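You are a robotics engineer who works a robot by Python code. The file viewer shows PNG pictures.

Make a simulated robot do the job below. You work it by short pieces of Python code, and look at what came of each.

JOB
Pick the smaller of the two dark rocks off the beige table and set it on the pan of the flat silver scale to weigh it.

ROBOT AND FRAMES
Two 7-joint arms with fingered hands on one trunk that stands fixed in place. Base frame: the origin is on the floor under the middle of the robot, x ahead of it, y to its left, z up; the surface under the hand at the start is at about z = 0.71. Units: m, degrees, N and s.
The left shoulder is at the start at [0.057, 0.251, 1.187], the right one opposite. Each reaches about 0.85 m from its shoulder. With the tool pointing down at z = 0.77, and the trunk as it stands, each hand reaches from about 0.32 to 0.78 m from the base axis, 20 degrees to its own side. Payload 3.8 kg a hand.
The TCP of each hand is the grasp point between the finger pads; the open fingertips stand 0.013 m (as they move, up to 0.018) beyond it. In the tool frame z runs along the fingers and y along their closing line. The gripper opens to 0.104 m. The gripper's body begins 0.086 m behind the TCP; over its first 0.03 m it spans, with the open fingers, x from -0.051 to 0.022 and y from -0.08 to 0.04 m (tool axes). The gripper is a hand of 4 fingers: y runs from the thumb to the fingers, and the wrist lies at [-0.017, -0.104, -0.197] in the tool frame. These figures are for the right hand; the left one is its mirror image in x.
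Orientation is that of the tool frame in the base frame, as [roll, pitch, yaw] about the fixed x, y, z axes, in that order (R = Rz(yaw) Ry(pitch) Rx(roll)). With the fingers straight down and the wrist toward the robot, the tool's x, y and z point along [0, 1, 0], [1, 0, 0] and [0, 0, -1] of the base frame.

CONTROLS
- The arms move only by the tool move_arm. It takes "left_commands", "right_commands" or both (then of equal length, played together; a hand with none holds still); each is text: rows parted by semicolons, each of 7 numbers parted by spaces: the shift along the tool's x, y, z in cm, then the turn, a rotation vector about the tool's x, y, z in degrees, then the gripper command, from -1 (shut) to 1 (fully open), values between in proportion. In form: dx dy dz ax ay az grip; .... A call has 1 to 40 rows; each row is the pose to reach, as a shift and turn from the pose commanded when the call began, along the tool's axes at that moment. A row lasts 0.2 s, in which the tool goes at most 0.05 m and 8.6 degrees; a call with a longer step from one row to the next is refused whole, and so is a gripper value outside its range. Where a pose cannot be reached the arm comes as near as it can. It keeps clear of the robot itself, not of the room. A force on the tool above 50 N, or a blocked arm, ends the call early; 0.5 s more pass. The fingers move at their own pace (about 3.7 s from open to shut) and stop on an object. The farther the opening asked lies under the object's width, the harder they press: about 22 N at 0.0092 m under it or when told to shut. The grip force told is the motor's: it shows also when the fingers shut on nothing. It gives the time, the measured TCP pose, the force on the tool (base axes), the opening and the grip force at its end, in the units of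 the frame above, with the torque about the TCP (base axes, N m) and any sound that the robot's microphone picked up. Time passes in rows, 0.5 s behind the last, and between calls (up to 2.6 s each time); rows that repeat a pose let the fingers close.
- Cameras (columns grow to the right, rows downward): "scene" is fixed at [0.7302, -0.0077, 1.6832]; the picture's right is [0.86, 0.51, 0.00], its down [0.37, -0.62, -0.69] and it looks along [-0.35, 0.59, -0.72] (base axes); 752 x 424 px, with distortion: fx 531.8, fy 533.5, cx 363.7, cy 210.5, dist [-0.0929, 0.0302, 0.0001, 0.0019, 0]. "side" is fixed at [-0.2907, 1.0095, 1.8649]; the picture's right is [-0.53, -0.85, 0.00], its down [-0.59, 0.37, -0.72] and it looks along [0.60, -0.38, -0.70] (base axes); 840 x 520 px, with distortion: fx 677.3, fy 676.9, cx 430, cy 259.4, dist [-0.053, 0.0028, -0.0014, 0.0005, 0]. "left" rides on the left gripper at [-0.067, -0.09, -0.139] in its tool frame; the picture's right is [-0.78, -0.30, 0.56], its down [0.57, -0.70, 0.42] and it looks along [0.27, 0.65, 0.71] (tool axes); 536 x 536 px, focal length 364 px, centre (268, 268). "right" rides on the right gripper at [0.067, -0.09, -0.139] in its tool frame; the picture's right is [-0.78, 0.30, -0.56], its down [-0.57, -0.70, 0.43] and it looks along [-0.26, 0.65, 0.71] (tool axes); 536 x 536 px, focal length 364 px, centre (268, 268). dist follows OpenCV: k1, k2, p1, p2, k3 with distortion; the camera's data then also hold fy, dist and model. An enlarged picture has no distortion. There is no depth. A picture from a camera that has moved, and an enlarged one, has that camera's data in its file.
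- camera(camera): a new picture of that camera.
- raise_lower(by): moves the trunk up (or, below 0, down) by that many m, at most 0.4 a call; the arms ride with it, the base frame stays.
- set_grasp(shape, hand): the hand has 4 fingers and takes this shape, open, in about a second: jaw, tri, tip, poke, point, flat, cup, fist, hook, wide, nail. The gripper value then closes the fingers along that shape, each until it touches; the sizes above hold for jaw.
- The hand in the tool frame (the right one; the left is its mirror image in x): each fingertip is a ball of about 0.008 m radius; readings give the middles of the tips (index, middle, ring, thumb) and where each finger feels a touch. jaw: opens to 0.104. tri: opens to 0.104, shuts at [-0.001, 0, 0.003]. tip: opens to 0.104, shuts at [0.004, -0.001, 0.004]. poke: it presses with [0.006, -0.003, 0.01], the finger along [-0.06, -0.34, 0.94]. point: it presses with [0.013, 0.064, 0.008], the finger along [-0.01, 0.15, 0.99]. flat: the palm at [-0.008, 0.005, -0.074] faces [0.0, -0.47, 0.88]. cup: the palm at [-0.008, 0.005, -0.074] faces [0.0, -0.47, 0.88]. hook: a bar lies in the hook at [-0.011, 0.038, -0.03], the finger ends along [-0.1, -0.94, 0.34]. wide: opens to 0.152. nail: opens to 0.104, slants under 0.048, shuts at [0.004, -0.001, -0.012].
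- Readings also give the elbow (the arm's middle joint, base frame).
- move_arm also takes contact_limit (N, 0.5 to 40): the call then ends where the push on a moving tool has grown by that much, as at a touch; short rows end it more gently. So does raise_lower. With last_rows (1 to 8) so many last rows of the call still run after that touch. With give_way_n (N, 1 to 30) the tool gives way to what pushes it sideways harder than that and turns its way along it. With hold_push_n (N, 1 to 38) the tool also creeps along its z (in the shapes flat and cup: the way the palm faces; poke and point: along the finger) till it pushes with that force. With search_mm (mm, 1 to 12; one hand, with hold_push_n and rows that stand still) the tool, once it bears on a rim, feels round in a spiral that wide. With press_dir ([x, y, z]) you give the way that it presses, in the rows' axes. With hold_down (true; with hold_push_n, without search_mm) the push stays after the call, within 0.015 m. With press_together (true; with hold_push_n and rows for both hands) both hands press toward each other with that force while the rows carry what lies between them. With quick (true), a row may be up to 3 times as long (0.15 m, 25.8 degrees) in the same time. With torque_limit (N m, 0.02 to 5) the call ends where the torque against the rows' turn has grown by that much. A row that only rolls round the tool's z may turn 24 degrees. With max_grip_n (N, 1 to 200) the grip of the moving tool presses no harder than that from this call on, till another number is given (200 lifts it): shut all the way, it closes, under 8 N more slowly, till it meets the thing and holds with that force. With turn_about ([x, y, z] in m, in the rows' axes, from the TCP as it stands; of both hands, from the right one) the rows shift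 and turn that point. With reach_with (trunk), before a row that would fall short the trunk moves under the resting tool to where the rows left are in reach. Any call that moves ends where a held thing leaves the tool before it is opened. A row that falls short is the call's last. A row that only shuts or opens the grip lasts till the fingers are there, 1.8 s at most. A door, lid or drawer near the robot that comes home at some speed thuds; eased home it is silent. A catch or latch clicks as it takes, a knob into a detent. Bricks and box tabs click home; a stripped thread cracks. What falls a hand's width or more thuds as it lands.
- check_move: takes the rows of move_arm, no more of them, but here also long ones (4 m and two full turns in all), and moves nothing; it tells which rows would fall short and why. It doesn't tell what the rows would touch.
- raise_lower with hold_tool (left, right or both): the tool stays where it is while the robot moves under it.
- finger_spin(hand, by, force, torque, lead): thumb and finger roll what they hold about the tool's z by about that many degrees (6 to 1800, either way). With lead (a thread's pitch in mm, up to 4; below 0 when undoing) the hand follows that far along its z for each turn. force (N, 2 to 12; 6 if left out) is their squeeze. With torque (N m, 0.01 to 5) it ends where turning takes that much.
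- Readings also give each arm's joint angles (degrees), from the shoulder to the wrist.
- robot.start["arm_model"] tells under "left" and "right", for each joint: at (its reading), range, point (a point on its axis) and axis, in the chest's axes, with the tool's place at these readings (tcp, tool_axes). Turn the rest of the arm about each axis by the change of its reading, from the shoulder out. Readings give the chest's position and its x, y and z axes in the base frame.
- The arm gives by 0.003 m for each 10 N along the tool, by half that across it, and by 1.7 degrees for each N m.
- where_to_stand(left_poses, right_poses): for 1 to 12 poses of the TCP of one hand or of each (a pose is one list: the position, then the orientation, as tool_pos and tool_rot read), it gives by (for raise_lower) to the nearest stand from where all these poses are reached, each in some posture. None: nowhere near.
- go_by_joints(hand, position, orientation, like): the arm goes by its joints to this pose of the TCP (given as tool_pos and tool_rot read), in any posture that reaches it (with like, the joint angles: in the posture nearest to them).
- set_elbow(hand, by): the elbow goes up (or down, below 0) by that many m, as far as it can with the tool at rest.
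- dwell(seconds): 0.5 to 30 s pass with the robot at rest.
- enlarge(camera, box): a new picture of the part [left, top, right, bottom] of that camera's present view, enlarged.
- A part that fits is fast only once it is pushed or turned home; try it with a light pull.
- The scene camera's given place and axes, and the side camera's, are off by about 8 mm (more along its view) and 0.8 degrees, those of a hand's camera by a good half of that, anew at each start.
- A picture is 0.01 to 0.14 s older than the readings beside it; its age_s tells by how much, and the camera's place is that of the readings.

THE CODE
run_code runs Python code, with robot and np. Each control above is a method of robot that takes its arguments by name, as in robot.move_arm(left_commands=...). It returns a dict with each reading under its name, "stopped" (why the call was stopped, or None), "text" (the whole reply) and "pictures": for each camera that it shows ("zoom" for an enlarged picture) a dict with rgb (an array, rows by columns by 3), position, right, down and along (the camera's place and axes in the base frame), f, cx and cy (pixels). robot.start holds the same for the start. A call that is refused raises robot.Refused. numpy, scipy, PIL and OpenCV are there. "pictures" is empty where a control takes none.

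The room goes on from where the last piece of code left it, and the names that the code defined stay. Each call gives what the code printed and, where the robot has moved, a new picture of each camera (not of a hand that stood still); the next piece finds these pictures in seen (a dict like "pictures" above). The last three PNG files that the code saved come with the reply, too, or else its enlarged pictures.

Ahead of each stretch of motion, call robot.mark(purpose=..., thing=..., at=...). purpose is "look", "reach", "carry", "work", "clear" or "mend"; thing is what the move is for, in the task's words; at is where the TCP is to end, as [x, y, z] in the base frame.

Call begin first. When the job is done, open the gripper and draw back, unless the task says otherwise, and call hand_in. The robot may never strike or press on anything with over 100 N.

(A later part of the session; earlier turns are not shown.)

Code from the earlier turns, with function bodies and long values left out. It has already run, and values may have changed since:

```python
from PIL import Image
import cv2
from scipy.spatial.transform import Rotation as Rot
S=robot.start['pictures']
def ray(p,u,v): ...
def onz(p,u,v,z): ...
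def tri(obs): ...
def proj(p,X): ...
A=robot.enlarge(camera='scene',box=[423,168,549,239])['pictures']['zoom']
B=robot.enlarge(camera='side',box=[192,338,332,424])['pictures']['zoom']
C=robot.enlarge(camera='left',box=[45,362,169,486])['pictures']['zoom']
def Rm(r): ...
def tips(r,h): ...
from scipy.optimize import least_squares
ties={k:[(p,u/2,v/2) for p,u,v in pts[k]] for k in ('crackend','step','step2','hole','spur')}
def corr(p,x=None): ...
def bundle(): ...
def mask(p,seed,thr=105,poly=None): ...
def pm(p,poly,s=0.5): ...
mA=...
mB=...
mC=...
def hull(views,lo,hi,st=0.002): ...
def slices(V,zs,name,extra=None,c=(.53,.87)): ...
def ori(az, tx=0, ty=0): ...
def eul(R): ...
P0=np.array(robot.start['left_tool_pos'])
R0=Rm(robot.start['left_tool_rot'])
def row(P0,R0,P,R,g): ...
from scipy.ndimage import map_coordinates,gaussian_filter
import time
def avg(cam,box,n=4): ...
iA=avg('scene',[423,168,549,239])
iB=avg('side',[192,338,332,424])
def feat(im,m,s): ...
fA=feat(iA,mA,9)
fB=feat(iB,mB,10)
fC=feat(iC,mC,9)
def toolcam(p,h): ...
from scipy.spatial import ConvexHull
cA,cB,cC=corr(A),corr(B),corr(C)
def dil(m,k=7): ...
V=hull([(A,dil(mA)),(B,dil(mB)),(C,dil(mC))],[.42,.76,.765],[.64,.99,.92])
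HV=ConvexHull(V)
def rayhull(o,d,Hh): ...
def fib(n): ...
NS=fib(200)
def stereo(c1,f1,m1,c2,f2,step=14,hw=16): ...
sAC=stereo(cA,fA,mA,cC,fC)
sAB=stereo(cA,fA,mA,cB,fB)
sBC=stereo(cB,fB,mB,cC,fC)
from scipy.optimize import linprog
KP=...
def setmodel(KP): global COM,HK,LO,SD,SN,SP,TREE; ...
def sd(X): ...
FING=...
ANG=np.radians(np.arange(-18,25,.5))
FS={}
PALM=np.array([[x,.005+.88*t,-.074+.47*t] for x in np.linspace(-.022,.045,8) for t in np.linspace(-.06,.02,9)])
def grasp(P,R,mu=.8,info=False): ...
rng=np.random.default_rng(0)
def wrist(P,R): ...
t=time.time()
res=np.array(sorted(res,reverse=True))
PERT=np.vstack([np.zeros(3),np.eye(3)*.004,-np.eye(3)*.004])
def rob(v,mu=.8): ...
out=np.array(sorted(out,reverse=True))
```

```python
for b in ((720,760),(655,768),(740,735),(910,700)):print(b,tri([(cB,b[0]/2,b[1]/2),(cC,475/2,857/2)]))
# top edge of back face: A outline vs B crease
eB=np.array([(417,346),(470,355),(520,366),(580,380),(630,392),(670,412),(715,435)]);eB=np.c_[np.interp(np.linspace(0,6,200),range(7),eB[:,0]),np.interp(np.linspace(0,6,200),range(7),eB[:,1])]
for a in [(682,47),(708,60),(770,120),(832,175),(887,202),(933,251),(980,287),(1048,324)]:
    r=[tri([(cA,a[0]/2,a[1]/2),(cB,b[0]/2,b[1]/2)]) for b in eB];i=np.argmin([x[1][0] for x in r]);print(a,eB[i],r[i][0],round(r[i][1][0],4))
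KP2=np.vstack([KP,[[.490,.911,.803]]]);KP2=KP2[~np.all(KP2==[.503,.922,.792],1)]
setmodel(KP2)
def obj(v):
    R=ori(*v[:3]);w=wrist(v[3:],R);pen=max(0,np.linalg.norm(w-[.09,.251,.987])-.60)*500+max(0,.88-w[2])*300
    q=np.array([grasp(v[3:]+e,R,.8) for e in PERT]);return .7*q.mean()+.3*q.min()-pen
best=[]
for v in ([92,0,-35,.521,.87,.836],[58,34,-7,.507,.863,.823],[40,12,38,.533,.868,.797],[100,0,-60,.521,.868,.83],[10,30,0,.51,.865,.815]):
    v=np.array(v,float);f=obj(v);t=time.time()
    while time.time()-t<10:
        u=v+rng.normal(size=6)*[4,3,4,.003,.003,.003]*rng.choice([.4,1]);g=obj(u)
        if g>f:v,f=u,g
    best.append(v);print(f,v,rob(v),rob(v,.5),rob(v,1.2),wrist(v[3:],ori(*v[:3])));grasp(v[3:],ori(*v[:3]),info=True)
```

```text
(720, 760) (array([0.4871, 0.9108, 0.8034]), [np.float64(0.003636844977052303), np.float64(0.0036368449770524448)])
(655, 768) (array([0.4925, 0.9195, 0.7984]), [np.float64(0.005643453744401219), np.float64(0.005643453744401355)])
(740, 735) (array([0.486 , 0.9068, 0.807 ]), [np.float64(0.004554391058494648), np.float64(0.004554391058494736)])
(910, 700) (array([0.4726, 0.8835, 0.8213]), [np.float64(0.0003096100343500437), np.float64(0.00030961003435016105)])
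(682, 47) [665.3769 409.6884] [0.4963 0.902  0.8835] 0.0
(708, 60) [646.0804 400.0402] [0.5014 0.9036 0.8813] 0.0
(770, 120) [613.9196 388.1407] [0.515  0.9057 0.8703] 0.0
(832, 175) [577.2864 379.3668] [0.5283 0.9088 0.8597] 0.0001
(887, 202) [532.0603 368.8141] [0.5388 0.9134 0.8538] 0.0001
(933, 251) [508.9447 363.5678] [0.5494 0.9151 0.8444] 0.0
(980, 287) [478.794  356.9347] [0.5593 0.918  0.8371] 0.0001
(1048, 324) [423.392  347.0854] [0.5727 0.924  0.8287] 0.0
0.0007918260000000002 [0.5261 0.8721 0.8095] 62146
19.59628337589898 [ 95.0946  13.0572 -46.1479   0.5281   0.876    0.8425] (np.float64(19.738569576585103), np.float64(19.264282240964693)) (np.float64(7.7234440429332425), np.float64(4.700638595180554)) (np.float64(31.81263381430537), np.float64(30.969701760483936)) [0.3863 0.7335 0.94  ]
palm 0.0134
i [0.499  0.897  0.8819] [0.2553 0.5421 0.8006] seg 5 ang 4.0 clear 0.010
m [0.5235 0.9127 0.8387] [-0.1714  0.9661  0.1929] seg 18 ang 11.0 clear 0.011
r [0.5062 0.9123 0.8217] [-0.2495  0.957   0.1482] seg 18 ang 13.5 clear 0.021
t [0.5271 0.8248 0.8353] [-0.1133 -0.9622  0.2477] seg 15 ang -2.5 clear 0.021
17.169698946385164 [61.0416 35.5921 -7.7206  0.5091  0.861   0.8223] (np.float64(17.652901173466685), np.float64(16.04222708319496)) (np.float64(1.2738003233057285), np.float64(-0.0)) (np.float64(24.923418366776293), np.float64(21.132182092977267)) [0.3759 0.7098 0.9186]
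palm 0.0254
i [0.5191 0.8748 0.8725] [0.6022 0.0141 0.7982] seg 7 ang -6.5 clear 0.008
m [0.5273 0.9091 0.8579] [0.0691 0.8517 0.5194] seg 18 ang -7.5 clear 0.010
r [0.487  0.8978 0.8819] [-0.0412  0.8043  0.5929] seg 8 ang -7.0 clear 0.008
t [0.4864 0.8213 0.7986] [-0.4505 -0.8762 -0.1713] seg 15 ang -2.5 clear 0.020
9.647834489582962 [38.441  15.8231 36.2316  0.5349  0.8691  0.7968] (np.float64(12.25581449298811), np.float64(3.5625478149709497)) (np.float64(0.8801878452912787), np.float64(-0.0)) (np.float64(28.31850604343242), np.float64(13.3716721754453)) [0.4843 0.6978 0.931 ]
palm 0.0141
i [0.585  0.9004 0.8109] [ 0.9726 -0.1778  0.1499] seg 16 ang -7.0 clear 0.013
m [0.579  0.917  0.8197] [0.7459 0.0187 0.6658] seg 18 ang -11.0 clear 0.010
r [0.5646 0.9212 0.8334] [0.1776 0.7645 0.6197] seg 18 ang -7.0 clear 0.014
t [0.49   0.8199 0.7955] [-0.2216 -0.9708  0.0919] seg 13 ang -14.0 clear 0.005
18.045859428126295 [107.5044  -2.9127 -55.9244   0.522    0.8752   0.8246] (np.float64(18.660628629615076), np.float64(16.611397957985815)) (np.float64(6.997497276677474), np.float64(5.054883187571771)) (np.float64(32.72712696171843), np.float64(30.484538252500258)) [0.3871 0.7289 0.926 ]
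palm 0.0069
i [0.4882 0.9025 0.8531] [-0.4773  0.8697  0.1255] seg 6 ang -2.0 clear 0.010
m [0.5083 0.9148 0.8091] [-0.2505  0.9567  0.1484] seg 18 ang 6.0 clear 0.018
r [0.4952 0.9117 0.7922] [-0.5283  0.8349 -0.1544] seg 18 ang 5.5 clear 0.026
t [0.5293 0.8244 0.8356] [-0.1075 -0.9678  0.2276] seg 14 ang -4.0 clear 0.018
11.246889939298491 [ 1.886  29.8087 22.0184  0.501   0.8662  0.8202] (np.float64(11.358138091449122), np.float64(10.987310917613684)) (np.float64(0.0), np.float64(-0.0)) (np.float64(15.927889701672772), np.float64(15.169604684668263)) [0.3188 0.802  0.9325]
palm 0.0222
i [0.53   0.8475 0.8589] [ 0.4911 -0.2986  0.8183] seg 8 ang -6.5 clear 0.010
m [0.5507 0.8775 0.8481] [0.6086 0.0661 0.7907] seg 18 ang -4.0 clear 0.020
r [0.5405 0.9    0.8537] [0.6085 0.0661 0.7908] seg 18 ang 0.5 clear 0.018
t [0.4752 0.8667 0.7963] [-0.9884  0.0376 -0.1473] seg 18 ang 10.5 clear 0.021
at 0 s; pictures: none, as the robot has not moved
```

```python
KP3=np.vstack([KP2,[[.4963,.902,.8835],[.5014,.9036,.8813],[.5388,.9134,.8538],[.4726,.8835,.8213]]]);setmodel(KP3)
out=[]
for az in (92,98,104):
 for tx in (-3,3,9):
  for ty in (-35,-45,-55):
   for x in (.517,.523,.529):
    for z in (.828,.835,.842):
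        v=np.array([az,tx,ty,x,.872,z]);out.append((*rob(v),*v))
out=np.array(sorted(out,key=lambda r:-r[0]-r[1]));print(out[:14])
AM=robot.start['arm_model']['left']
def fk(q,cp,ca):
    R=np.eye(3);t=np.zeros(3);Pj=[];Aj=[]
    for i in range(7):
        p=np.array(AM['point'][i]);a=np.array(AM['axis'][i]);Pj.append(R@p+t);Aj.append(R@a)
        Ri=Rot.from_rotvec(a*np.radians(q[i]-AM['at'][i])).as_matrix();t=t+R@(p-Ri@p);R=R@Ri
    Cc=np.array(ca).T
    return cp+Cc@(R@AM['tcp']+t),Cc@R@np.array(AM['tool_axes']).T,cp+np.array(Pj)@Cc.T,np.array(Aj)@Cc.T
def ik(q,P,R,cp,ca):
    q=np.array(q,float);lo,hi=np.array(AM['range']).T
    for _ in range(60):
        p,r,Pj,Aj=fk(q,cp,ca);e=np.r_[P-p,.3*Rot.from_matrix(R@r.T).as_rotvec()]
        J=np.c_[np.cross(Aj,p-Pj),.3*Aj].T
        q=np.clip(q+np.degrees(J.T@np.linalg.solve(J@J.T+1e-4*np.eye(6),e)),lo,hi)
        if np.linalg.norm(e)<1e-4:break
    return q,np.linalg.norm(e),Pj[3]
cp=np.array(robot.start['chest position']);ca=robot.start['chest axes']
print(fk(AM['at'],cp,ca)[:3])
from scipy.spatial.transform import Slerp
def path(Pa,Ra,Pb,Rb,n,via=None):
    s=np.arange(1,n+1)/n;s=.5*s+.5*(3*s*s-2*s**3);Pa=np.array(Pa);Pb=np.array(Pb);via=(Pa+Pb)/2 if via is None else np.array(via)
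    Rs=Slerp([0,1],Rot.from_matrix([Ra,Rb]))(np.clip(s,0,1)).as_matrix()
    return [((1-t)**2*Pa+2*t*(1-t)*via+t*t*Pb,r) for t,r in zip(s,Rs)]
RG=ori(98,3,-45);PG=np.array([.523,.873,.835])
PP=PG-RG[:,2]*.06+[0,0,.15]
q=AM['at']
for P,R in path(P0,R0,PP,RG,18):
    q,e,el=ik(q,P,R,cp,ca);print(P,q.round(),round(e,4),el)
c=robot.check_move(left_commands=';'.join(row(P0,R0,P,R,1) for P,R in path(P0,R0,PP,RG,18)));print(c)
```

```text
0.0007966814266666669 [0.526  0.8724 0.8097] 61700
[[ 18.597   17.2454  92.       9.     -35.       0.523    0.872    0.842 ]
 [ 19.1399  16.0782  92.       9.     -45.       0.529    0.872    0.842 ]
 [ 18.663   16.3683  92.       9.     -45.       0.523    0.872    0.842 ]
 [ 18.0054  16.3082  98.       9.     -55.       0.523    0.872    0.842 ]
 [ 17.4195  14.2952  92.       3.     -55.       0.523    0.872    0.835 ]
 [ 16.9804  14.3906  98.       9.     -45.       0.523    0.872    0.842 ]
 [ 17.1612  14.0795  92.       3.     -55.       0.523    0.872    0.828 ]
 [ 15.97    14.2353  92.       9.     -35.       0.517    0.872    0.842 ]
 [ 16.5351  13.5882  92.       3.     -35.       0.517    0.872    0.835 ]
 [ 15.6662  14.1628 104.       3.     -55.       0.523    0.872    0.835 ]
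 [ 16.6402  12.7989  92.       9.     -55.       0.523    0.872    0.842 ]
 [ 15.2383  13.7851  98.       9.     -55.       0.517    0.872    0.842 ]
 [ 16.8992  12.0901  92.       9.     -35.       0.529    0.872    0.842 ]
 [ 16.7639  12.0115  92.       3.     -55.       0.529    0.872    0.842 ]]
(array([0.3401, 0.44  , 1.052 ]), array([[ 0.0004,  1.0001,  0.0017],
       [ 1.    , -0.0004,  0.0006],
       [ 0.0006,  0.0017, -1.0001]]), array([[0.0578, 0.1812, 1.1868],
       [0.0579, 0.2502, 1.1868],
       [0.0455, 0.3324, 1.1375],
       [0.0392, 0.5366, 1.037 ],
       [0.1117, 0.5287, 1.1051],
       [0.2353, 0.4567, 1.2483],
       [0.2685, 0.4568, 1.2045]]))
[0.3475 0.456  1.0499] [  -9.   57.   52.  135.   72. -100.   21.] 0.0 [0.0372 0.5336 1.0317]
[0.3531 0.4731 1.0489] [ -9.  56.  53. 133.  69. -99.  20.] 0.0 [0.0344 0.5294 1.0246]
[0.3596 0.4933 1.0478] [ -9.  54.  54. 131.  67. -98.  20.] 0.0 [0.0323 0.525  1.0177]
[0.3671 0.516  1.0466] [ -9.  53.  55. 128.  64. -96.  21.] 0.0 [0.0311 0.5209 1.0113]
[0.3752 0.5409 1.0452] [ -8.  51.  55. 125.  61. -94.  22.] 0.0 [0.0314 0.5173 1.0058]
[0.384  0.5676 1.0437] [ -7.  51.  55. 121.  57. -91.  24.] 0.0 [0.0333 0.5144 1.0013]
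[0.3931 0.5955 1.0422] [ -6.  50.  55. 118.  54. -88.  26.] 0.0 [0.0371 0.5123 0.998 ]
[0.4026 0.6244 1.0406] [ -4.  50.  54. 113.  50. -85.  29.] 0.0 [0.0427 0.5111 0.9958]
[0.4121 0.6536 1.039 ] [ -2.  50.  53. 109.  46. -82.  32.] 0.0 [0.0502 0.5108 0.995 ]
[0.4217 0.6829 1.0374] [  1.  50.  51. 104.  43. -79.  36.] 0.0 [0.0593 0.5113 0.9955]
[0.4312 0.7117 1.0358] [  4.  50.  49.  99.  39. -76.  40.] 0.0 [0.0701 0.5125 0.9975]
[0.4403 0.7397 1.0343] [  7.  51.  47.  94.  35. -73.  45.] 0.0 [0.0821 0.5142 1.0011]
[0.449  0.7664 1.0328] [ 11.  52.  44.  88.  31. -70.  50.] 0.0 [0.0951 0.5162 1.0062]
[0.4572 0.7913 1.0314] [ 15.  53.  42.  83.  27. -67.  54.] 0.0 [0.1087 0.5184 1.0128]
[0.4646 0.814  1.0302] [ 19.  54.  38.  77.  24. -64.  58.] 0.0 [0.1226 0.5204 1.0206]
[0.4712 0.8342 1.0291] [ 24.  54.  35.  71.  21. -62.  62.] 0.0 [0.1361 0.522  1.0294]
[0.4768 0.8513 1.0281] [ 29.  55.  32.  66.  18. -60.  65.] 0.0 [0.1489 0.5233 1.0387]
[0.4813 0.8649 1.0274] [ 33.  55.  30.  61.  16. -58.  68.] 0.0 [0.1599 0.524  1.0476]
{'stopped': None, 'text': 'every row is in reach\nleft fingertips at the last pose, as now bent (base frame): [[0.482, 0.923, 1.039], [0.466, 0.923, 1.022], [0.447, 0.921, 1.008], [0.489, 0.804, 1.026]]', 'every row is in reach': '', 'left fingertips at the last pose, as now bent (base frame)': [[0.482, 0.923, 1.039], [0.466, 0.923, 1.022], [0.447, 0.921, 1.008], [0.489, 0.804, 1.026]], 'pictures': {}}
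at 0 s; pictures: scene, side
```

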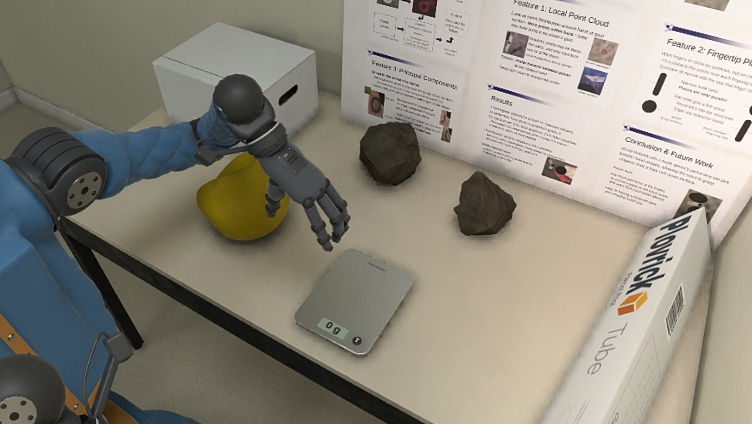

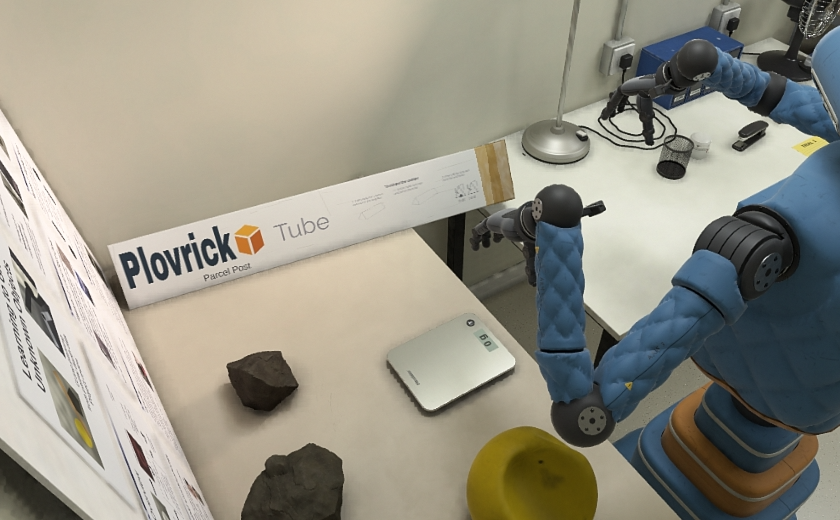

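```python
Y1=robot.enlarge(camera='scene',box=[160,135,330,255])['pictures']['zoom'];Y1['cam']='scene'
Y2=robot.enlarge(camera='side',box=[440,380,660,520])['pictures']['zoom'];Y2['cam']='side'
```

```text
at 0 s; pictures: 074_zoom.png, 075_zoom.png
```

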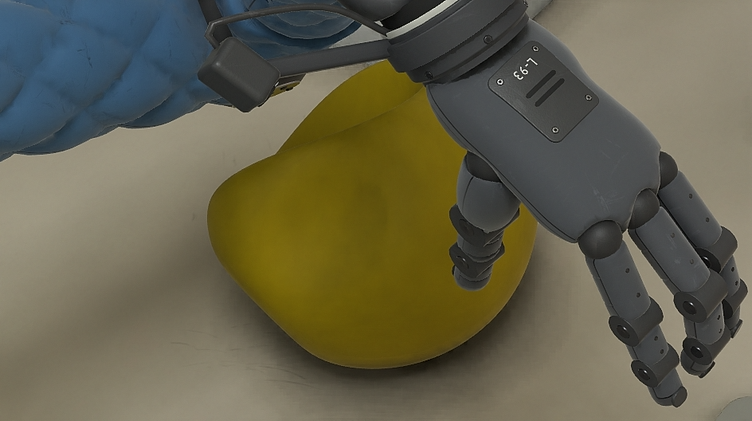

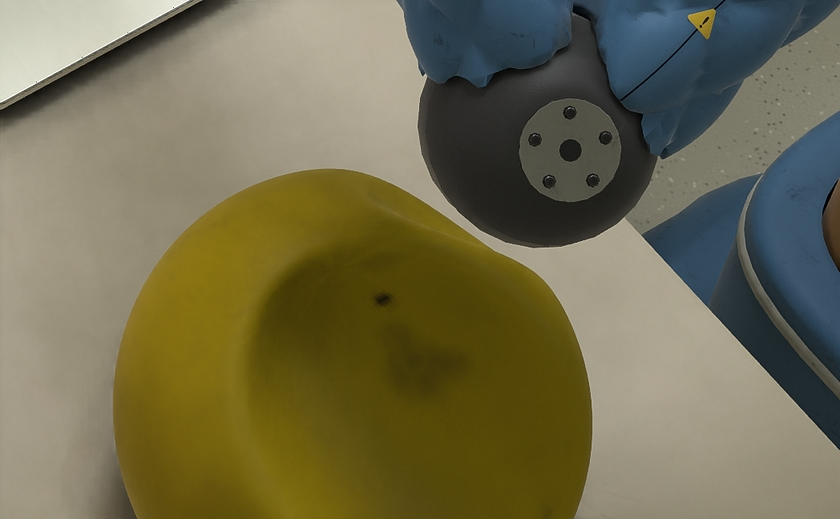

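```python
rs=[ray(corr(Y1),*a) for a in [(207,215),(385,62),(535,235),(510,300),(450,350),(380,369)]]+[ray(corr(Y2),*a) for a in [(113,410),(135,515),(150,275),(220,200),(310,169),(592,420),(578,515)]]
s=least_squares(lambda x:[np.linalg.norm(np.cross(x[:3]-o,d))-x[3] for o,d in rs],[.057,.595,.85,.1]);print(s.x,s.fun)
YC,YR=s.x[:3],s.x[3]
def segd(a,b,c):
    t=np.clip((c-a)@(b-a)/((b-a)@(b-a)),0,1);return np.linalg.norm(a+t*(b-a)-c)
def clr(q,cp,ca):
    Pj=fk(q,cp,ca)[2];return min(segd(Pj[1],Pj[3],YC),segd(Pj[3],Pj[5],YC))-YR-.05
print('now',clr(AM['at'],cp,ca))
RG=ori(94,8,-42);PG=np.array([.524,.873,.84])
for dz,via in ((.12,None),(.12,[.50,.60,1.10]),(.12,[.56,.60,1.08])):
    PP=PG-RG[:,2]*.03+[0,0,dz+.01]
    q=AM['at'];print(via)
    for i,(P,R) in enumerate(path(P0,R0,PP,RG,18,via)):
        q,e,el=ik(q,P,R,cp,ca)
        if i%2:print(P,q.round(),round(e,4),el,round(clr(q,cp,ca),3))
    c2=cp-[0,0,dz];print('lowered',clr(q,c2,ca));q,e,el=ik(q,PG,RG,c2,ca);print(q,e,el,clr(q,c2,ca))
```

```text
[0.0544 0.599  0.8464 0.1035] [ 0.0017 -0.0058 -0.0005 -0.0006 -0.0024 -0.002   0.0017  0.0025  0.001   0.0018  0.0007  0.0007  0.001 ]
now 0.04765991591523788
None
[0.3547 0.4734 1.0463] [ -9.  56.  52. 133.  69. -99.  20.] 0.0 [0.0341 0.5292 1.0244] 0.039
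[0.3711 0.5166 1.0404] [ -9.  53.  53. 128.  63. -95.  20.] 0.0 [0.0305 0.5204 1.0107] 0.03
[0.3908 0.5687 1.0333] [ -7.  50.  53. 121.  56. -89.  22.] 0.0 [0.0328 0.5133 1.    ] 0.024
[0.4124 0.6259 1.0254] [ -4.  49.  51. 112.  49. -82.  26.] 0.0 [0.0431 0.5094 0.9934] 0.019
[0.4348 0.685  1.0173] [  1.  49.  48. 102.  41. -75.  33.] 0.0 [0.0618 0.5085 0.9917] 0.018
[0.4564 0.7423 1.0094] [  8.  50.  43.  91.  33. -67.  41.] 0.0 [0.0879 0.5097 0.9957] 0.024
[0.4761 0.7943 1.0023] [ 17.  51.  38.  78.  25. -61.  49.] 0.0 [0.1193 0.5117 1.0062] 0.04
[0.4925 0.8375 0.9963] [ 28.  52.  32.  65.  18. -55.  56.] 0.0 [0.1522 0.5133 1.0234] 0.066
[0.5042 0.8685 0.9921] [ 38.  52.  27.  52.  12. -49.  60.] 0.0 [0.1804 0.514  1.0449] 0.096
lowered 0.017570105031340766
[ 45.248   51.3834  22.3715  40.8096   9.9463 -40.5574  60.0252] 6.561873994073205e-06 [0.2015 0.5091 0.9359] 0.04075819356826929
[0.5, 0.6, 1.1]
[0.365  0.4659 1.057 ] [ -7.  59.  50. 133.  70. -98.  23.] 0.0 [0.0436 0.5383 1.04  ] 0.05
[0.3931 0.5007 1.063 ] [ -6.  59.  48. 127.  64. -94.  27.] 0.0 [0.0484 0.5389 1.0408] 0.05
[0.4226 0.5455 1.0661] [ -4.  59.  46. 120.  57. -88.  32.] 0.0 [0.0544 0.5387 1.04  ] 0.049
[0.4499 0.5987 1.064 ] [ -1.  59.  43. 112.  50. -82.  38.] 0.0 [0.0624 0.5375 1.0378] 0.048
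[0.4722 0.6578 1.0559] [  3.  59.  39. 103.  42. -75.  45.] 0.0 [0.0739 0.5357 1.0351] 0.046
[0.4883 0.7191 1.0422] [  9.  58.  34.  92.  35. -68.  53.] 0.0 [0.0903 0.5334 1.0335] 0.048
[0.4981 0.7783 1.0249] [ 16.  58.  29.  80.  28. -61.  60.] 0.0 [0.1122 0.5309 1.035 ] 0.055
[0.5028 0.83   1.0069] [ 25.  57.  24.  66.  23. -54.  65.] 0.0 [0.1383 0.5283 1.042 ] 0.071
[0.5042 0.8685 0.9921] [ 35.  57.  19.  52.  18. -48.  67.] 0.0 [0.1642 0.526  1.0548] 0.093
lowered 0.005257829487952587
[ 43.371   54.8496  13.6106  40.8114  15.5399 -39.6875  65.9871] 7.73805558277821e-06 [0.1906 0.5178 0.942 ] 0.03168424952228824
[0.56, 0.6, 1.08]
[0.3731 0.4659 1.0543] [ -7.  60.  48. 132.  69. -96.  23.] 0.0 [0.0461 0.5403 1.0436] 0.052
[0.4103 0.5007 1.0573] [ -5.  61.  44. 125.  63. -90.  28.] 0.0 [0.054  0.543  1.0489] 0.057
[0.4476 0.5455 1.0577] [ -2.  62.  39. 117.  56. -84.  34.] 0.0 [0.0631 0.5446 1.0524] 0.06
[0.4793 0.5987 1.0542] [  2.  63.  34. 108.  49. -77.  41.] 0.0 [0.0736 0.5445 1.0528] 0.061
[0.5017 0.6578 1.0461] [  7.  62.  30.  98.  42. -70.  49.] 0.0 [0.0863 0.5422 1.0501] 0.06
[0.5133 0.7191 1.0339] [ 13.  61.  26.  88.  35. -64.  56.] 0.0 [0.1021 0.5383 1.0459] 0.06
[0.5154 0.7783 1.0192] [ 19.  60.  22.  76.  28. -58.  62.] 0.0 [0.1209 0.5338 1.0441] 0.065
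[0.5109 0.83   1.0042] [ 27.  59.  20.  64.  23. -53.  67.] 0.0 [0.1414 0.5305 1.048 ] 0.077
[0.5042 0.8685 0.9921] [ 34.  58.  17.  52.  19. -47.  69.] 0.0 [0.1607 0.5287 1.0577] 0.093
lowered 0.0033244882851895807
[ 43.0547  55.6562  11.5466  40.8118  16.8008 -39.4387  67.3339] 8.094273382919986e-06 [0.1883 0.5197 0.9437] 0.03008520172593912
at 0 s; pictures: none, as the robot has not moved
```

```python
Pj=fk(AM['at'],cp,ca)[2];SH=Pj[1];L1=np.linalg.norm(Pj[3]-Pj[1]);L2=np.linalg.norm(Pj[5]-Pj[3]);print(L1,L2)
def circle(sh,w):
    d=np.linalg.norm(w-sh);u=(w-sh)/d;a=(L1**2-L2**2+d*d)/(2*d);r=np.sqrt(max(L1**2-a*a,0))
    o=np.cross([0,0,1],u);o/=np.linalg.norm(o);dn=np.cross(o,u)
    th=np.radians(np.arange(0,136,15))
    E_=sh+a*u+r*(np.outer(np.cos(th),dn)+np.outer(np.sin(th),o))
    return d,E_,np.array([min(segd(sh,e,YC),segd(e,w,YC))-YR-.05 for e in E_])
dz=.12
PP=PG+[-.005,.003,dz+.01]
for i,(P,R) in enumerate(path(P0,R0,PP,RG,18,[.56,.60,1.10])):
    d,E_,c=circle(SH,wrist(P,R))
    if i%2:print(P,round(d,3),c.round(3))
for dz in (.08,.1,.12,.15):
    d,E_,c=circle(SH-[0,0,dz],wrist(PG,RG));print('grasp',dz,round(d,3),c.round(3),E_[0])
for yaw in (-20,0,20,40):
  for dz in (0,-.05,-.1):
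    R=Rot.from_euler('z',yaw,degrees=True).as_matrix()@RG;w=wrist(np.array([.39,.55,.858]),R)
    d,E_,c=circle(SH-[0,0,dz],w);print('place',yaw,dz,w,round(d,3),c.round(3))
# descent clearance of open hand
def handclr(P,R):
    return [round(float((sd(P+Q[0]@R.T)-r).min()),3) for k,(Q,r,K,s) in FS.items()]+[round(float(sd(P+PALM@R.T).min()),3)]
for h in (0,.01,.02,.03,.04,.06):print(h,handclr(PG+[0,0,h],RG),handclr(PG+[0,.004,h],RG))
grasp(PG,RG,info=True)
```

```text
0.32372933586052693 0.29906122393650614
[0.3732 0.4659 1.0568] 0.309 [0.107 0.052 0.028 0.046 0.097 0.163 0.232 0.282 0.309 0.313]
[0.4108 0.5009 1.0624] 0.342 [0.11  0.057 0.033 0.049 0.096 0.159 0.226 0.278 0.308 0.315]
[0.4489 0.5462 1.0641] 0.379 [0.111 0.062 0.038 0.052 0.095 0.154 0.217 0.27  0.302 0.314]
[0.4821 0.6001 1.0599] 0.417 [0.11  0.065 0.043 0.054 0.092 0.146 0.206 0.257 0.291 0.308]
[0.5065 0.6602 1.0487] 0.456 [0.108 0.068 0.048 0.057 0.09  0.138 0.192 0.241 0.276 0.296]
[0.5206 0.7228 1.0313] 0.496 [0.107 0.072 0.055 0.062 0.089 0.13  0.178 0.223 0.257 0.279]
[0.5255 0.7834 1.0099] 0.536 [0.108 0.08  0.067 0.072 0.093 0.126 0.165 0.204 0.235 0.259]
[0.5236 0.8365 0.988 ] 0.572 [0.115 0.096 0.086 0.089 0.104 0.128 0.157 0.188 0.215 0.236]
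[0.519 0.876 0.97 ] 0.6 [0.131 0.118 0.113 0.115 0.123 0.138 0.157 0.178 0.197 0.215]
grasp 0.08 0.61 [0.079 0.067 0.059 0.055 0.057 0.064 0.076 0.09  0.105 0.12 ] [0.2215 0.4935 0.9696]
grasp 0.1 0.606 [0.069 0.054 0.043 0.039 0.04  0.048 0.062 0.079 0.097 0.114] [0.2215 0.4934 0.9496]
grasp 0.12 0.602 [0.062 0.044 0.031 0.025 0.026 0.035 0.05  0.068 0.089 0.109] [0.2221 0.4944 0.9319]
grasp 0.15 0.597 [0.054 0.033 0.017 0.008 0.008 0.017 0.033 0.054 0.077 0.099] [0.2238 0.4969 0.9088]
place -20 0 [0.2176 0.4728 0.9772] 0.345 [0.087 0.075 0.059 0.044 0.036 0.038 0.05  0.066 0.081 0.09 ]
place -20 -0.05 [0.2176 0.4728 0.9772] 0.377 [0.09  0.083 0.071 0.06  0.053 0.053 0.061 0.073 0.084 0.09 ]
place -20 -0.1 [0.2176 0.4728 0.9772] 0.413 [0.091 0.088 0.081 0.072 0.067 0.066 0.071 0.079 0.087 0.091]
place 0 0 [0.2544 0.4184 0.9772] 0.333 [0.135 0.112 0.083 0.054 0.038 0.041 0.062 0.092 0.12  0.139]
place 0 -0.05 [0.2544 0.4184 0.9772] 0.366 [0.14  0.123 0.1   0.077 0.064 0.065 0.08  0.103 0.126 0.141]
place 0 -0.1 [0.2544 0.4184 0.9772] 0.403 [0.143 0.132 0.115 0.097 0.087 0.087 0.097 0.114 0.132 0.143]
place 20 0 [0.3076 0.38   0.9772] 0.351 [0.166 0.124 0.075 0.032 0.014 0.031 0.075 0.124 0.166 0.194]
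place 20 -0.05 [0.3076 0.38   0.9772] 0.383 [0.174 0.138 0.098 0.064 0.051 0.065 0.099 0.139 0.174 0.198]
place 20 -0.1 [0.3076 0.38   0.9772] 0.418 [0.182 0.154 0.122 0.096 0.086 0.096 0.122 0.154 0.182 0.2  ]
place 40 0 [0.3707 0.3621 0.9772] 0.393 [0.179 0.121 0.065 0.026 0.019 0.047 0.098 0.157 0.208 0.243]
place 40 -0.05 [0.3707 0.3621 0.9772] 0.422 [0.186 0.136 0.088 0.057 0.053 0.078 0.124 0.175 0.219 0.248]
place 40 -0.1 [0.3707 0.3621 0.9772] 0.454 [0.198 0.156 0.117 0.092 0.091 0.113 0.151 0.193 0.228 0.252]
0 [0.005, 0.012, 0.023, 0.026, 0.014] [0.007, 0.014, 0.024, 0.023, 0.013]
0.01 [0.011, 0.014, 0.025, 0.032, 0.02] [0.011, 0.016, 0.027, 0.028, 0.02]
0.02 [0.017, 0.018, 0.027, 0.037, 0.027] [0.019, 0.019, 0.029, 0.034, 0.026]
0.03 [0.025, 0.021, 0.03, 0.043, 0.034] [0.027, 0.023, 0.031, 0.039, 0.032]
0.04 [0.034, 0.025, 0.033, 0.048, 0.04] [0.035, 0.028, 0.034, 0.045, 0.04]
0.06 [0.05, 0.04, 0.038, 0.06, 0.054] [0.051, 0.04, 0.041, 0.057, 0.054]
palm 0.0143
i [0.4983 0.9026 0.8826] [0.0357 0.7621 0.6465] seg 5 ang -8.0 clear 0.005
m [0.5186 0.9142 0.8341] [-0.171   0.973   0.1548] seg 18 ang 7.5 clear 0.012
r [0.5004 0.911  0.8179] [-0.2544  0.9587  0.1269] seg 18 ang 11.0 clear 0.023
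t [0.5254 0.8243 0.835 ] [-0.119  -0.9619  0.2463] seg 16 ang 0.0 clear 0.026
at 0 s; pictures: none, as the robot has not moved
```

```python
RG=ori(94,8,-45);PG=np.array([.524,.875,.839])
PP=PG+[-.010,.003,.125]
rows=';'.join(row(P0,R0,P,R,1) for P,R in path(P0,R0,PP,RG,17,[.56,.60,1.11]))
c=robot.check_move(left_commands=rows);print(c['text'])
if 'every row' in c['text']:
    robot.mark(purpose='reach',thing='the smaller dark rock',at=PG.tolist())
    r=robot.set_grasp(shape='wide',hand='left');print(r['left_fingertips'],r['left_width'])
    r=robot.move_arm(left_commands=rows);print(r['text'])
    Pc,Rc=PP.copy(),RG.copy()
```

```text
every row is in reach
left fingertips at the last pose, as now bent (base frame): [[0.519, 0.935, 0.981], [0.503, 0.937, 0.964], [0.484, 0.938, 0.95], [0.517, 0.818, 0.957]]
[[-0.0148, 0.0823, -0.0126], [0.0116, 0.0813, -0.0123], [0.0371, 0.08, -0.0126], [0.0003, -0.0819, -0.0129]] 0.1493
clock: 5.4
left_tool_pos: [0.5119, 0.8759, 0.9646]
left_tool_rot: [169.1, 44.4, 176.4]
left_wrist_force: [-0.3, 0.1, -0.2]
left_moment: [0.0, -0.01, 0.0]
left_width: 0.1514
left_finger_force: 0.0
left_shape: wide
left_fingertips: [[-0.0151, 0.0808, -0.0143], [0.0111, 0.0844, -0.0127], [0.037, 0.0835, -0.0172], [-0.0002, -0.084, -0.0149]]
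left_joint angles: [35.5, 55.2, 19.7, 47.4, 18.6, -40.0, 66.6]
left_elbow: [0.166, 0.5235, 1.0487]
right_tool_pos: [0.4969, 0.0205, 1.0893]
right_tool_rot: [-179.9, 0.1, 89.9]
right_wrist_force: [-0.5, 0.7, 0.0]
right_moment: [-0.01, -0.03, -0.03]
right_width: 0.1037
right_finger_force: 0.1
right_shape: jaw
right_fingertips: [[0.0117, 0.0593, 0.0032], [-0.0117, 0.0603, 0.0037], [-0.035, 0.0594, -0.0001], [0.0, -0.0598, 0.0015]]
right_joint angles: [85.1, 6.1, -60.6, 104.1, 43.9, -115.7, 73.9]
right_elbow: [0.3826, -0.2588, 1.1404]
left joints allow a turn about the tool's z of: [20.0, -40.0]
trunk travel left (down, up): [-0.339, 0.417]
chest position: [0.0413, 0.0022, 1.1885]
chest axes: [[0.9947, -0.0002, -0.1027], [0.0, 1.0, -0.002], [0.1027, 0.002, 0.9947]]
at 5 s; pictures: scene, left, side
```

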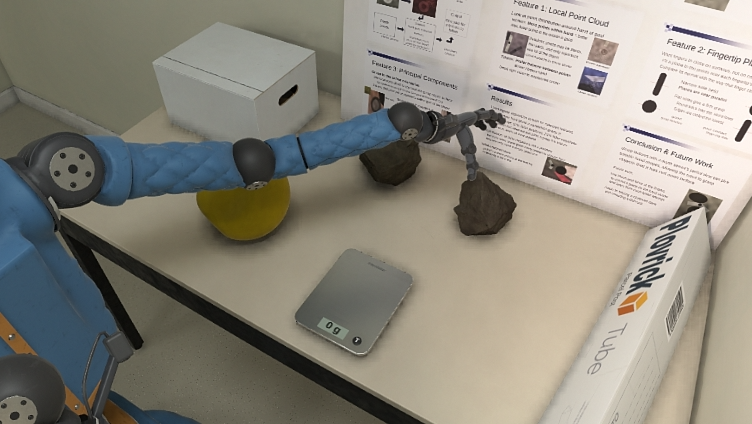

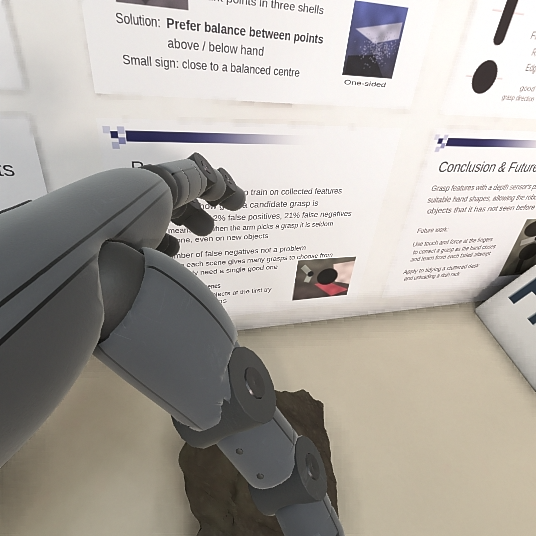

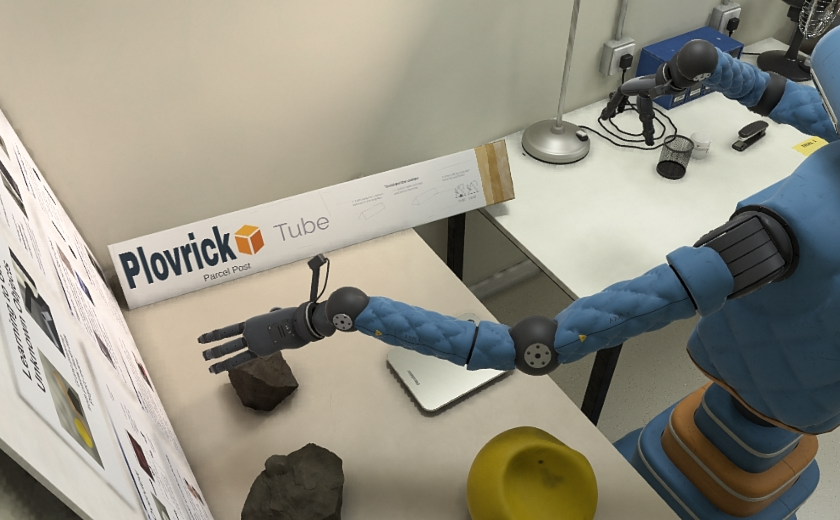

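```python
def show(r,boxes,KPw=None):
    KPw=KP3 if KPw is None else KPw;o={}
    for cam,box in boxes.items():
        p=robot.enlarge(camera=cam,box=box)['pictures']['zoom'];p['cam']=cam;q=corr(p);o[cam]=p
        im=cv2.resize((255*(p['rgb']/255.)**.65).astype(np.uint8),None,fx=2,fy=2,interpolation=cv2.INTER_CUBIC)
        for u,v in proj(q,tips(r,'left'))*2: cv2.circle(im,(int(u),int(v)),4,(255,0,0),-1)
        if len(KPw): cv2.polylines(im,[cv2.convexHull((proj(q,KPw)*2).astype(np.int32))],True,(0,255,0),1)
        Image.fromarray(im).save('v_'+cam+'.png')
    return o
o1=show(r,{'scene':[380,95,600,245],'side':[170,300,350,420],'left':[150,330,356,536]})
```

```text
at 5 s; pictures: v_scene.png, v_side.png, v_left.png
```

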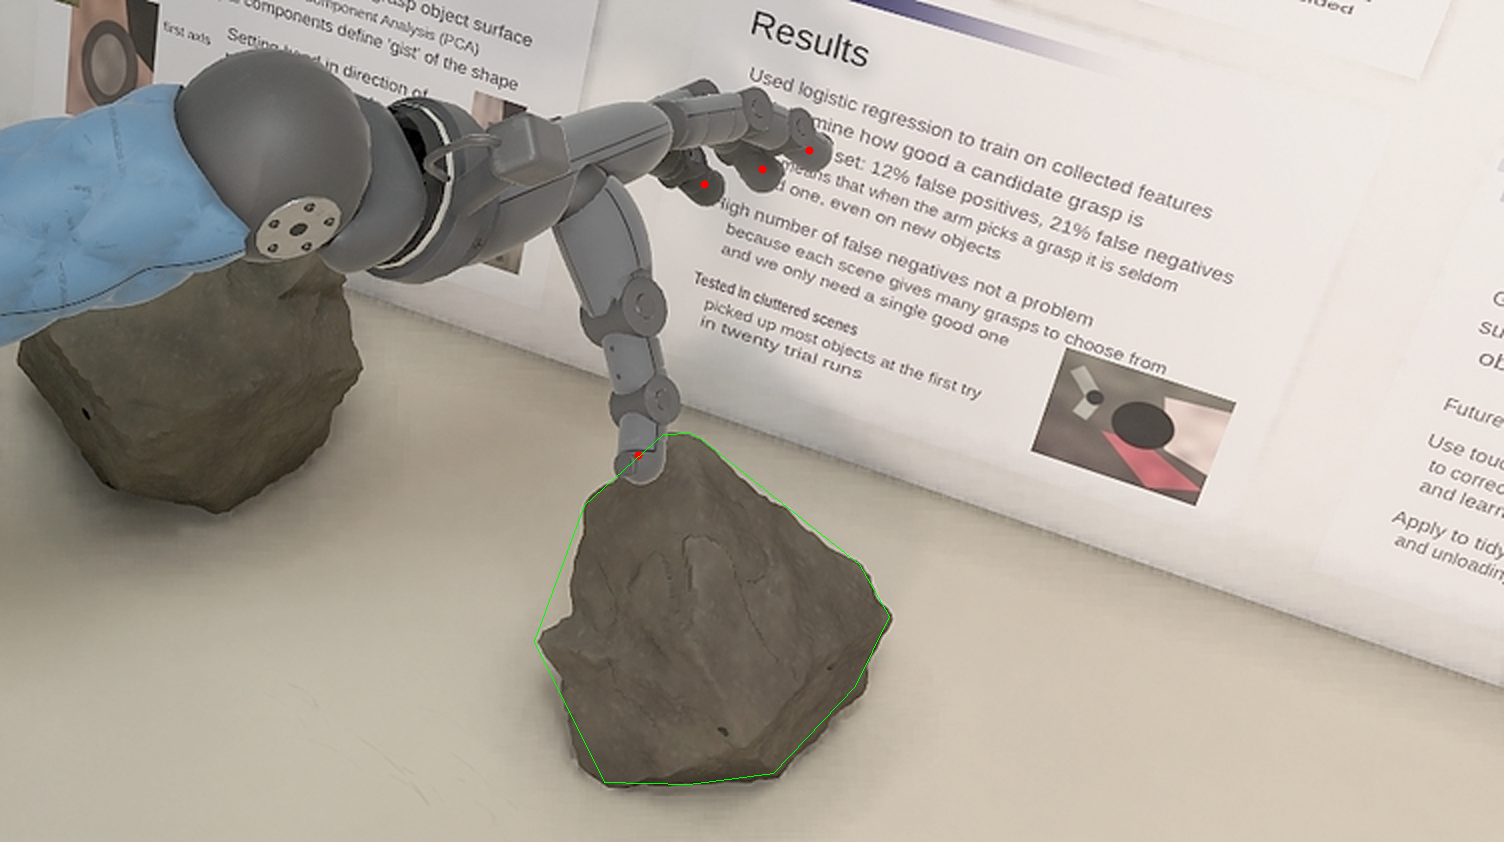

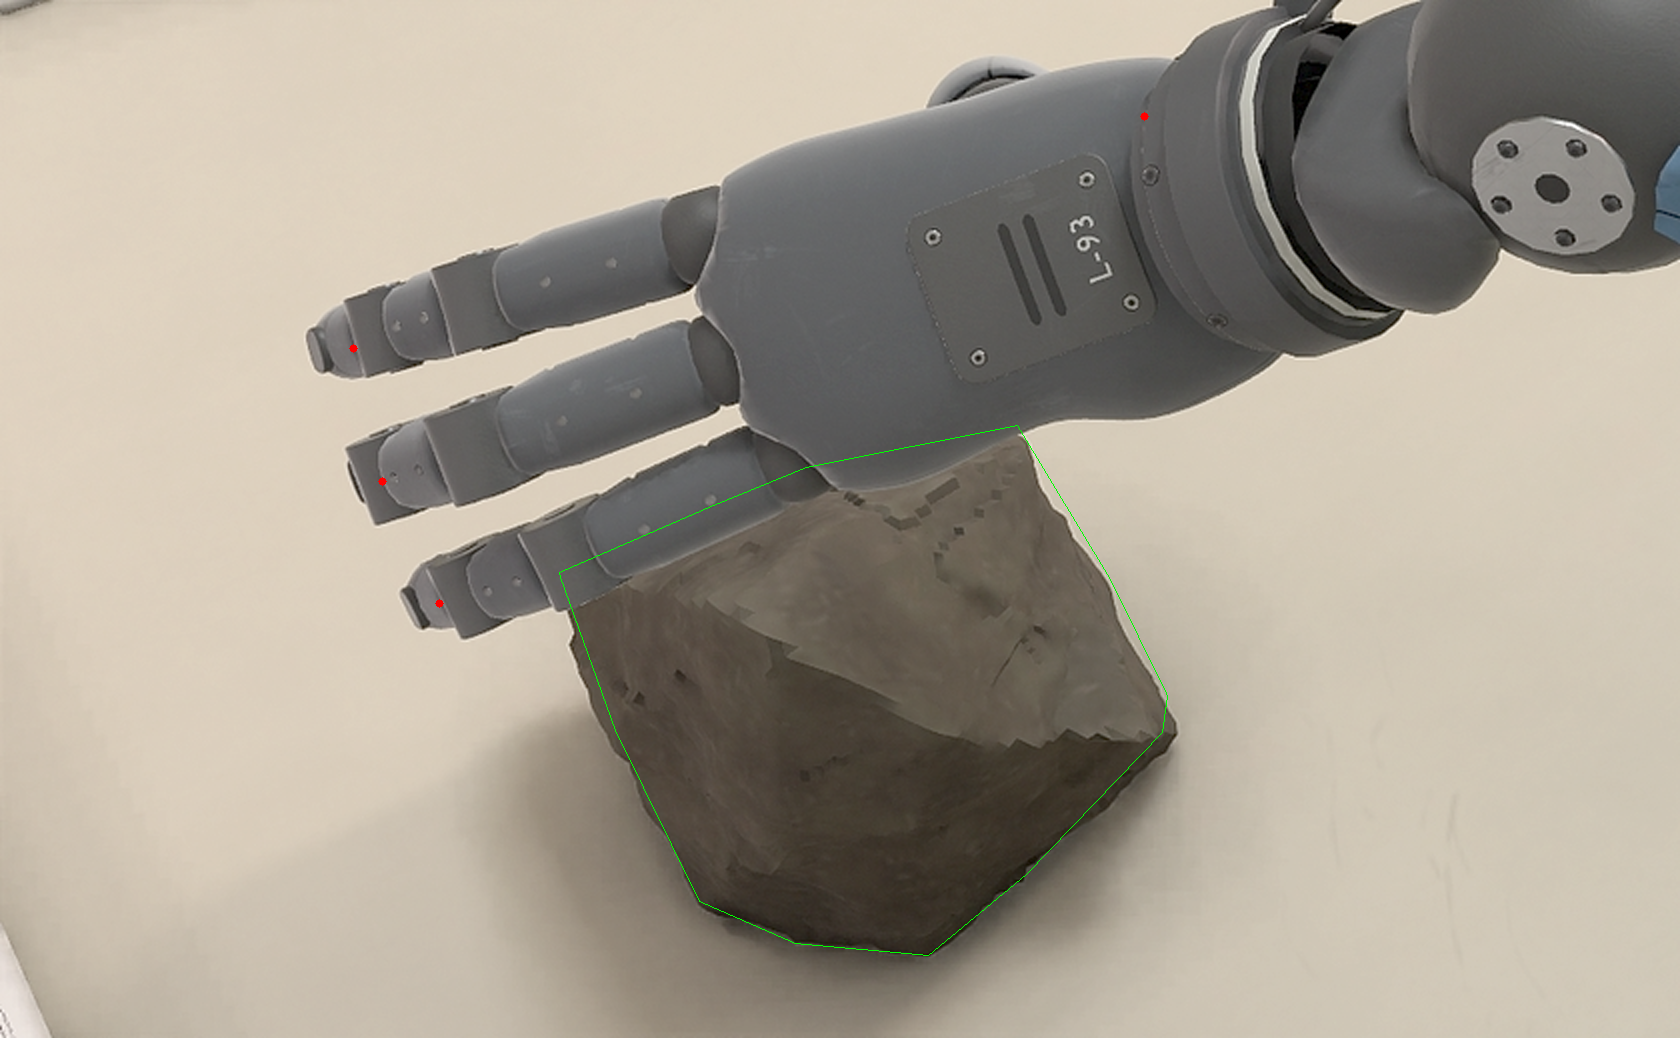

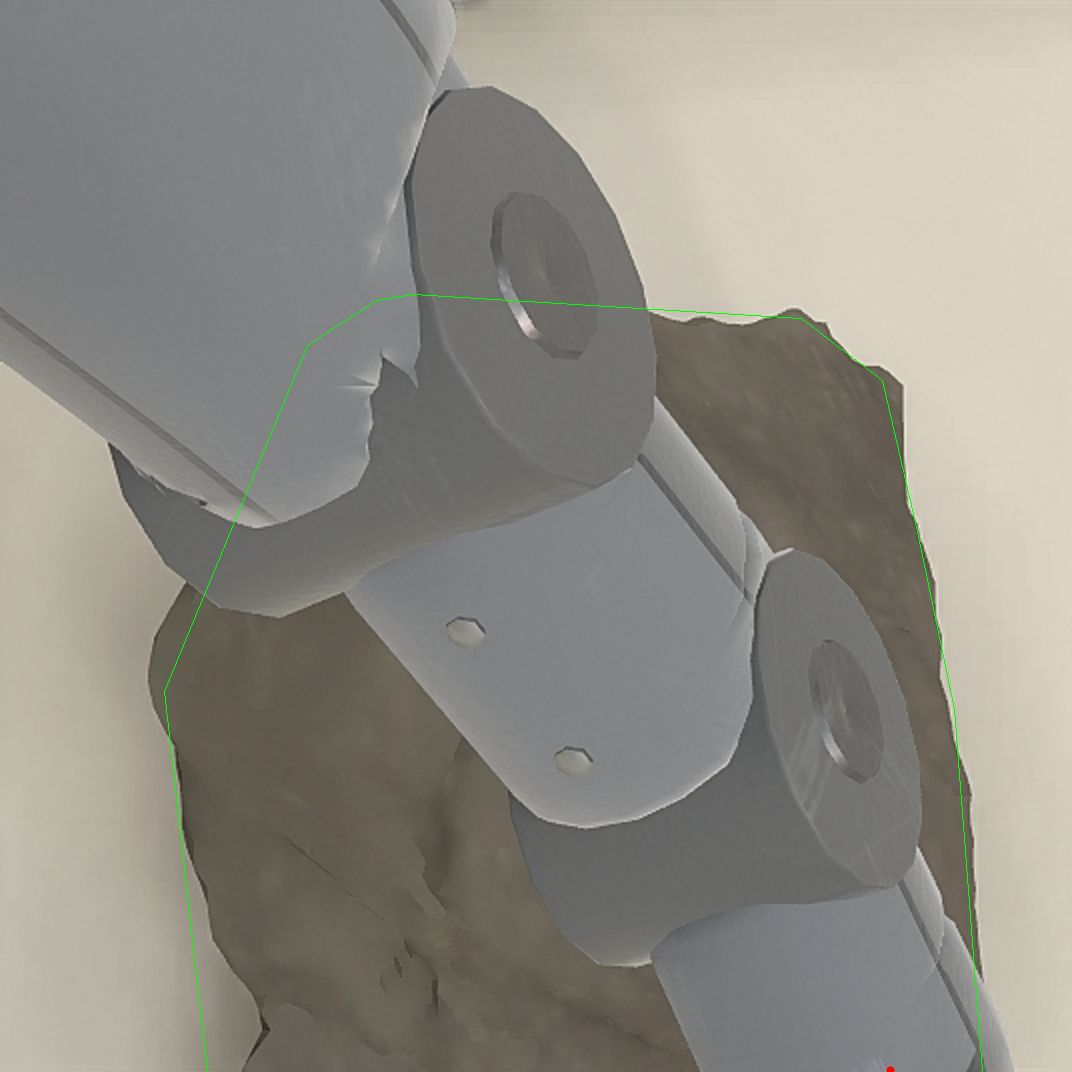

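```python
for h in (.06,.09,.10):print(handclr(np.array(r['left_tool_pos'])-[0,0,h],RG),clr(r['left_joint angles'],cp-[0,0,h],ca))
print(circle(SH-[0,0,.09],wrist(PG,RG))[::2])
r=robot.raise_lower(by=-.09);print(r['text'])
o1=show(r,{'scene':[380,110,600,260],'side':[170,310,350,430],'left':[100,180,456,536]})
```

```text
[0.049, 0.044, 0.048, 0.064, 0.062] 0.0451619779446972
[0.024, 0.032, 0.042, 0.045, 0.043] 0.02500698218974609
[0.017, 0.029, 0.04, 0.04, 0.037] 0.018926252006786243
(np.float64(0.6082692471433558), array([0.0693, 0.0556, 0.0459, 0.0417, 0.0434, 0.0509, 0.063 , 0.0782, 0.0945, 0.1102]))
clock: 7.1
left_tool_pos: [0.5112, 0.8759, 0.8777]
left_tool_rot: [168.9, 44.8, 176.3]
left_wrist_force: [0.2, 0.5, 0.0]
left_moment: [0.0, -0.02, -0.01]
left_width: 0.1514
left_finger_force: 0.1
left_shape: wide
left_fingertips: [[-0.0151, 0.0808, -0.0143], [0.0111, 0.0844, -0.0127], [0.037, 0.0835, -0.0172], [-0.0002, -0.084, -0.0149]]
left_joint angles: [35.9, 49.7, 36.7, 55.6, 15.0, -45.4, 56.0]
left_elbow: [0.1931, 0.5102, 0.9298]
right_tool_pos: [0.4959, 0.0204, 1.0011]
right_tool_rot: [180.0, 0.1, 89.9]
right_wrist_force: [0.5, 0.0, -0.2]
right_moment: [0.03, 0.01, -0.04]
right_width: 0.1037
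right_finger_force: 0.1
right_shape: jaw
right_fingertips: [[0.0117, 0.0593, 0.0032], [-0.0117, 0.0603, 0.0037], [-0.0356, 0.0604, 0.0003], [0.0, -0.0598, 0.0015]]
right_joint angles: [93.7, 8.0, -64.8, 109.4, 50.7, -115.8, 82.0]
right_elbow: [0.405, -0.2704, 1.0724]
trunk travel left (down, up): [-0.249, 0.507]
chest position: [0.0689, 0.0018, 1.099]
chest axes: [[0.9842, -0.0003, -0.1769], [0.0, 1.0, -0.0018], [0.1769, 0.0018, 0.9842]]
at 7 s; pictures: scene, right, left, side, v_scene.png, v_side.png, v_left.png
```

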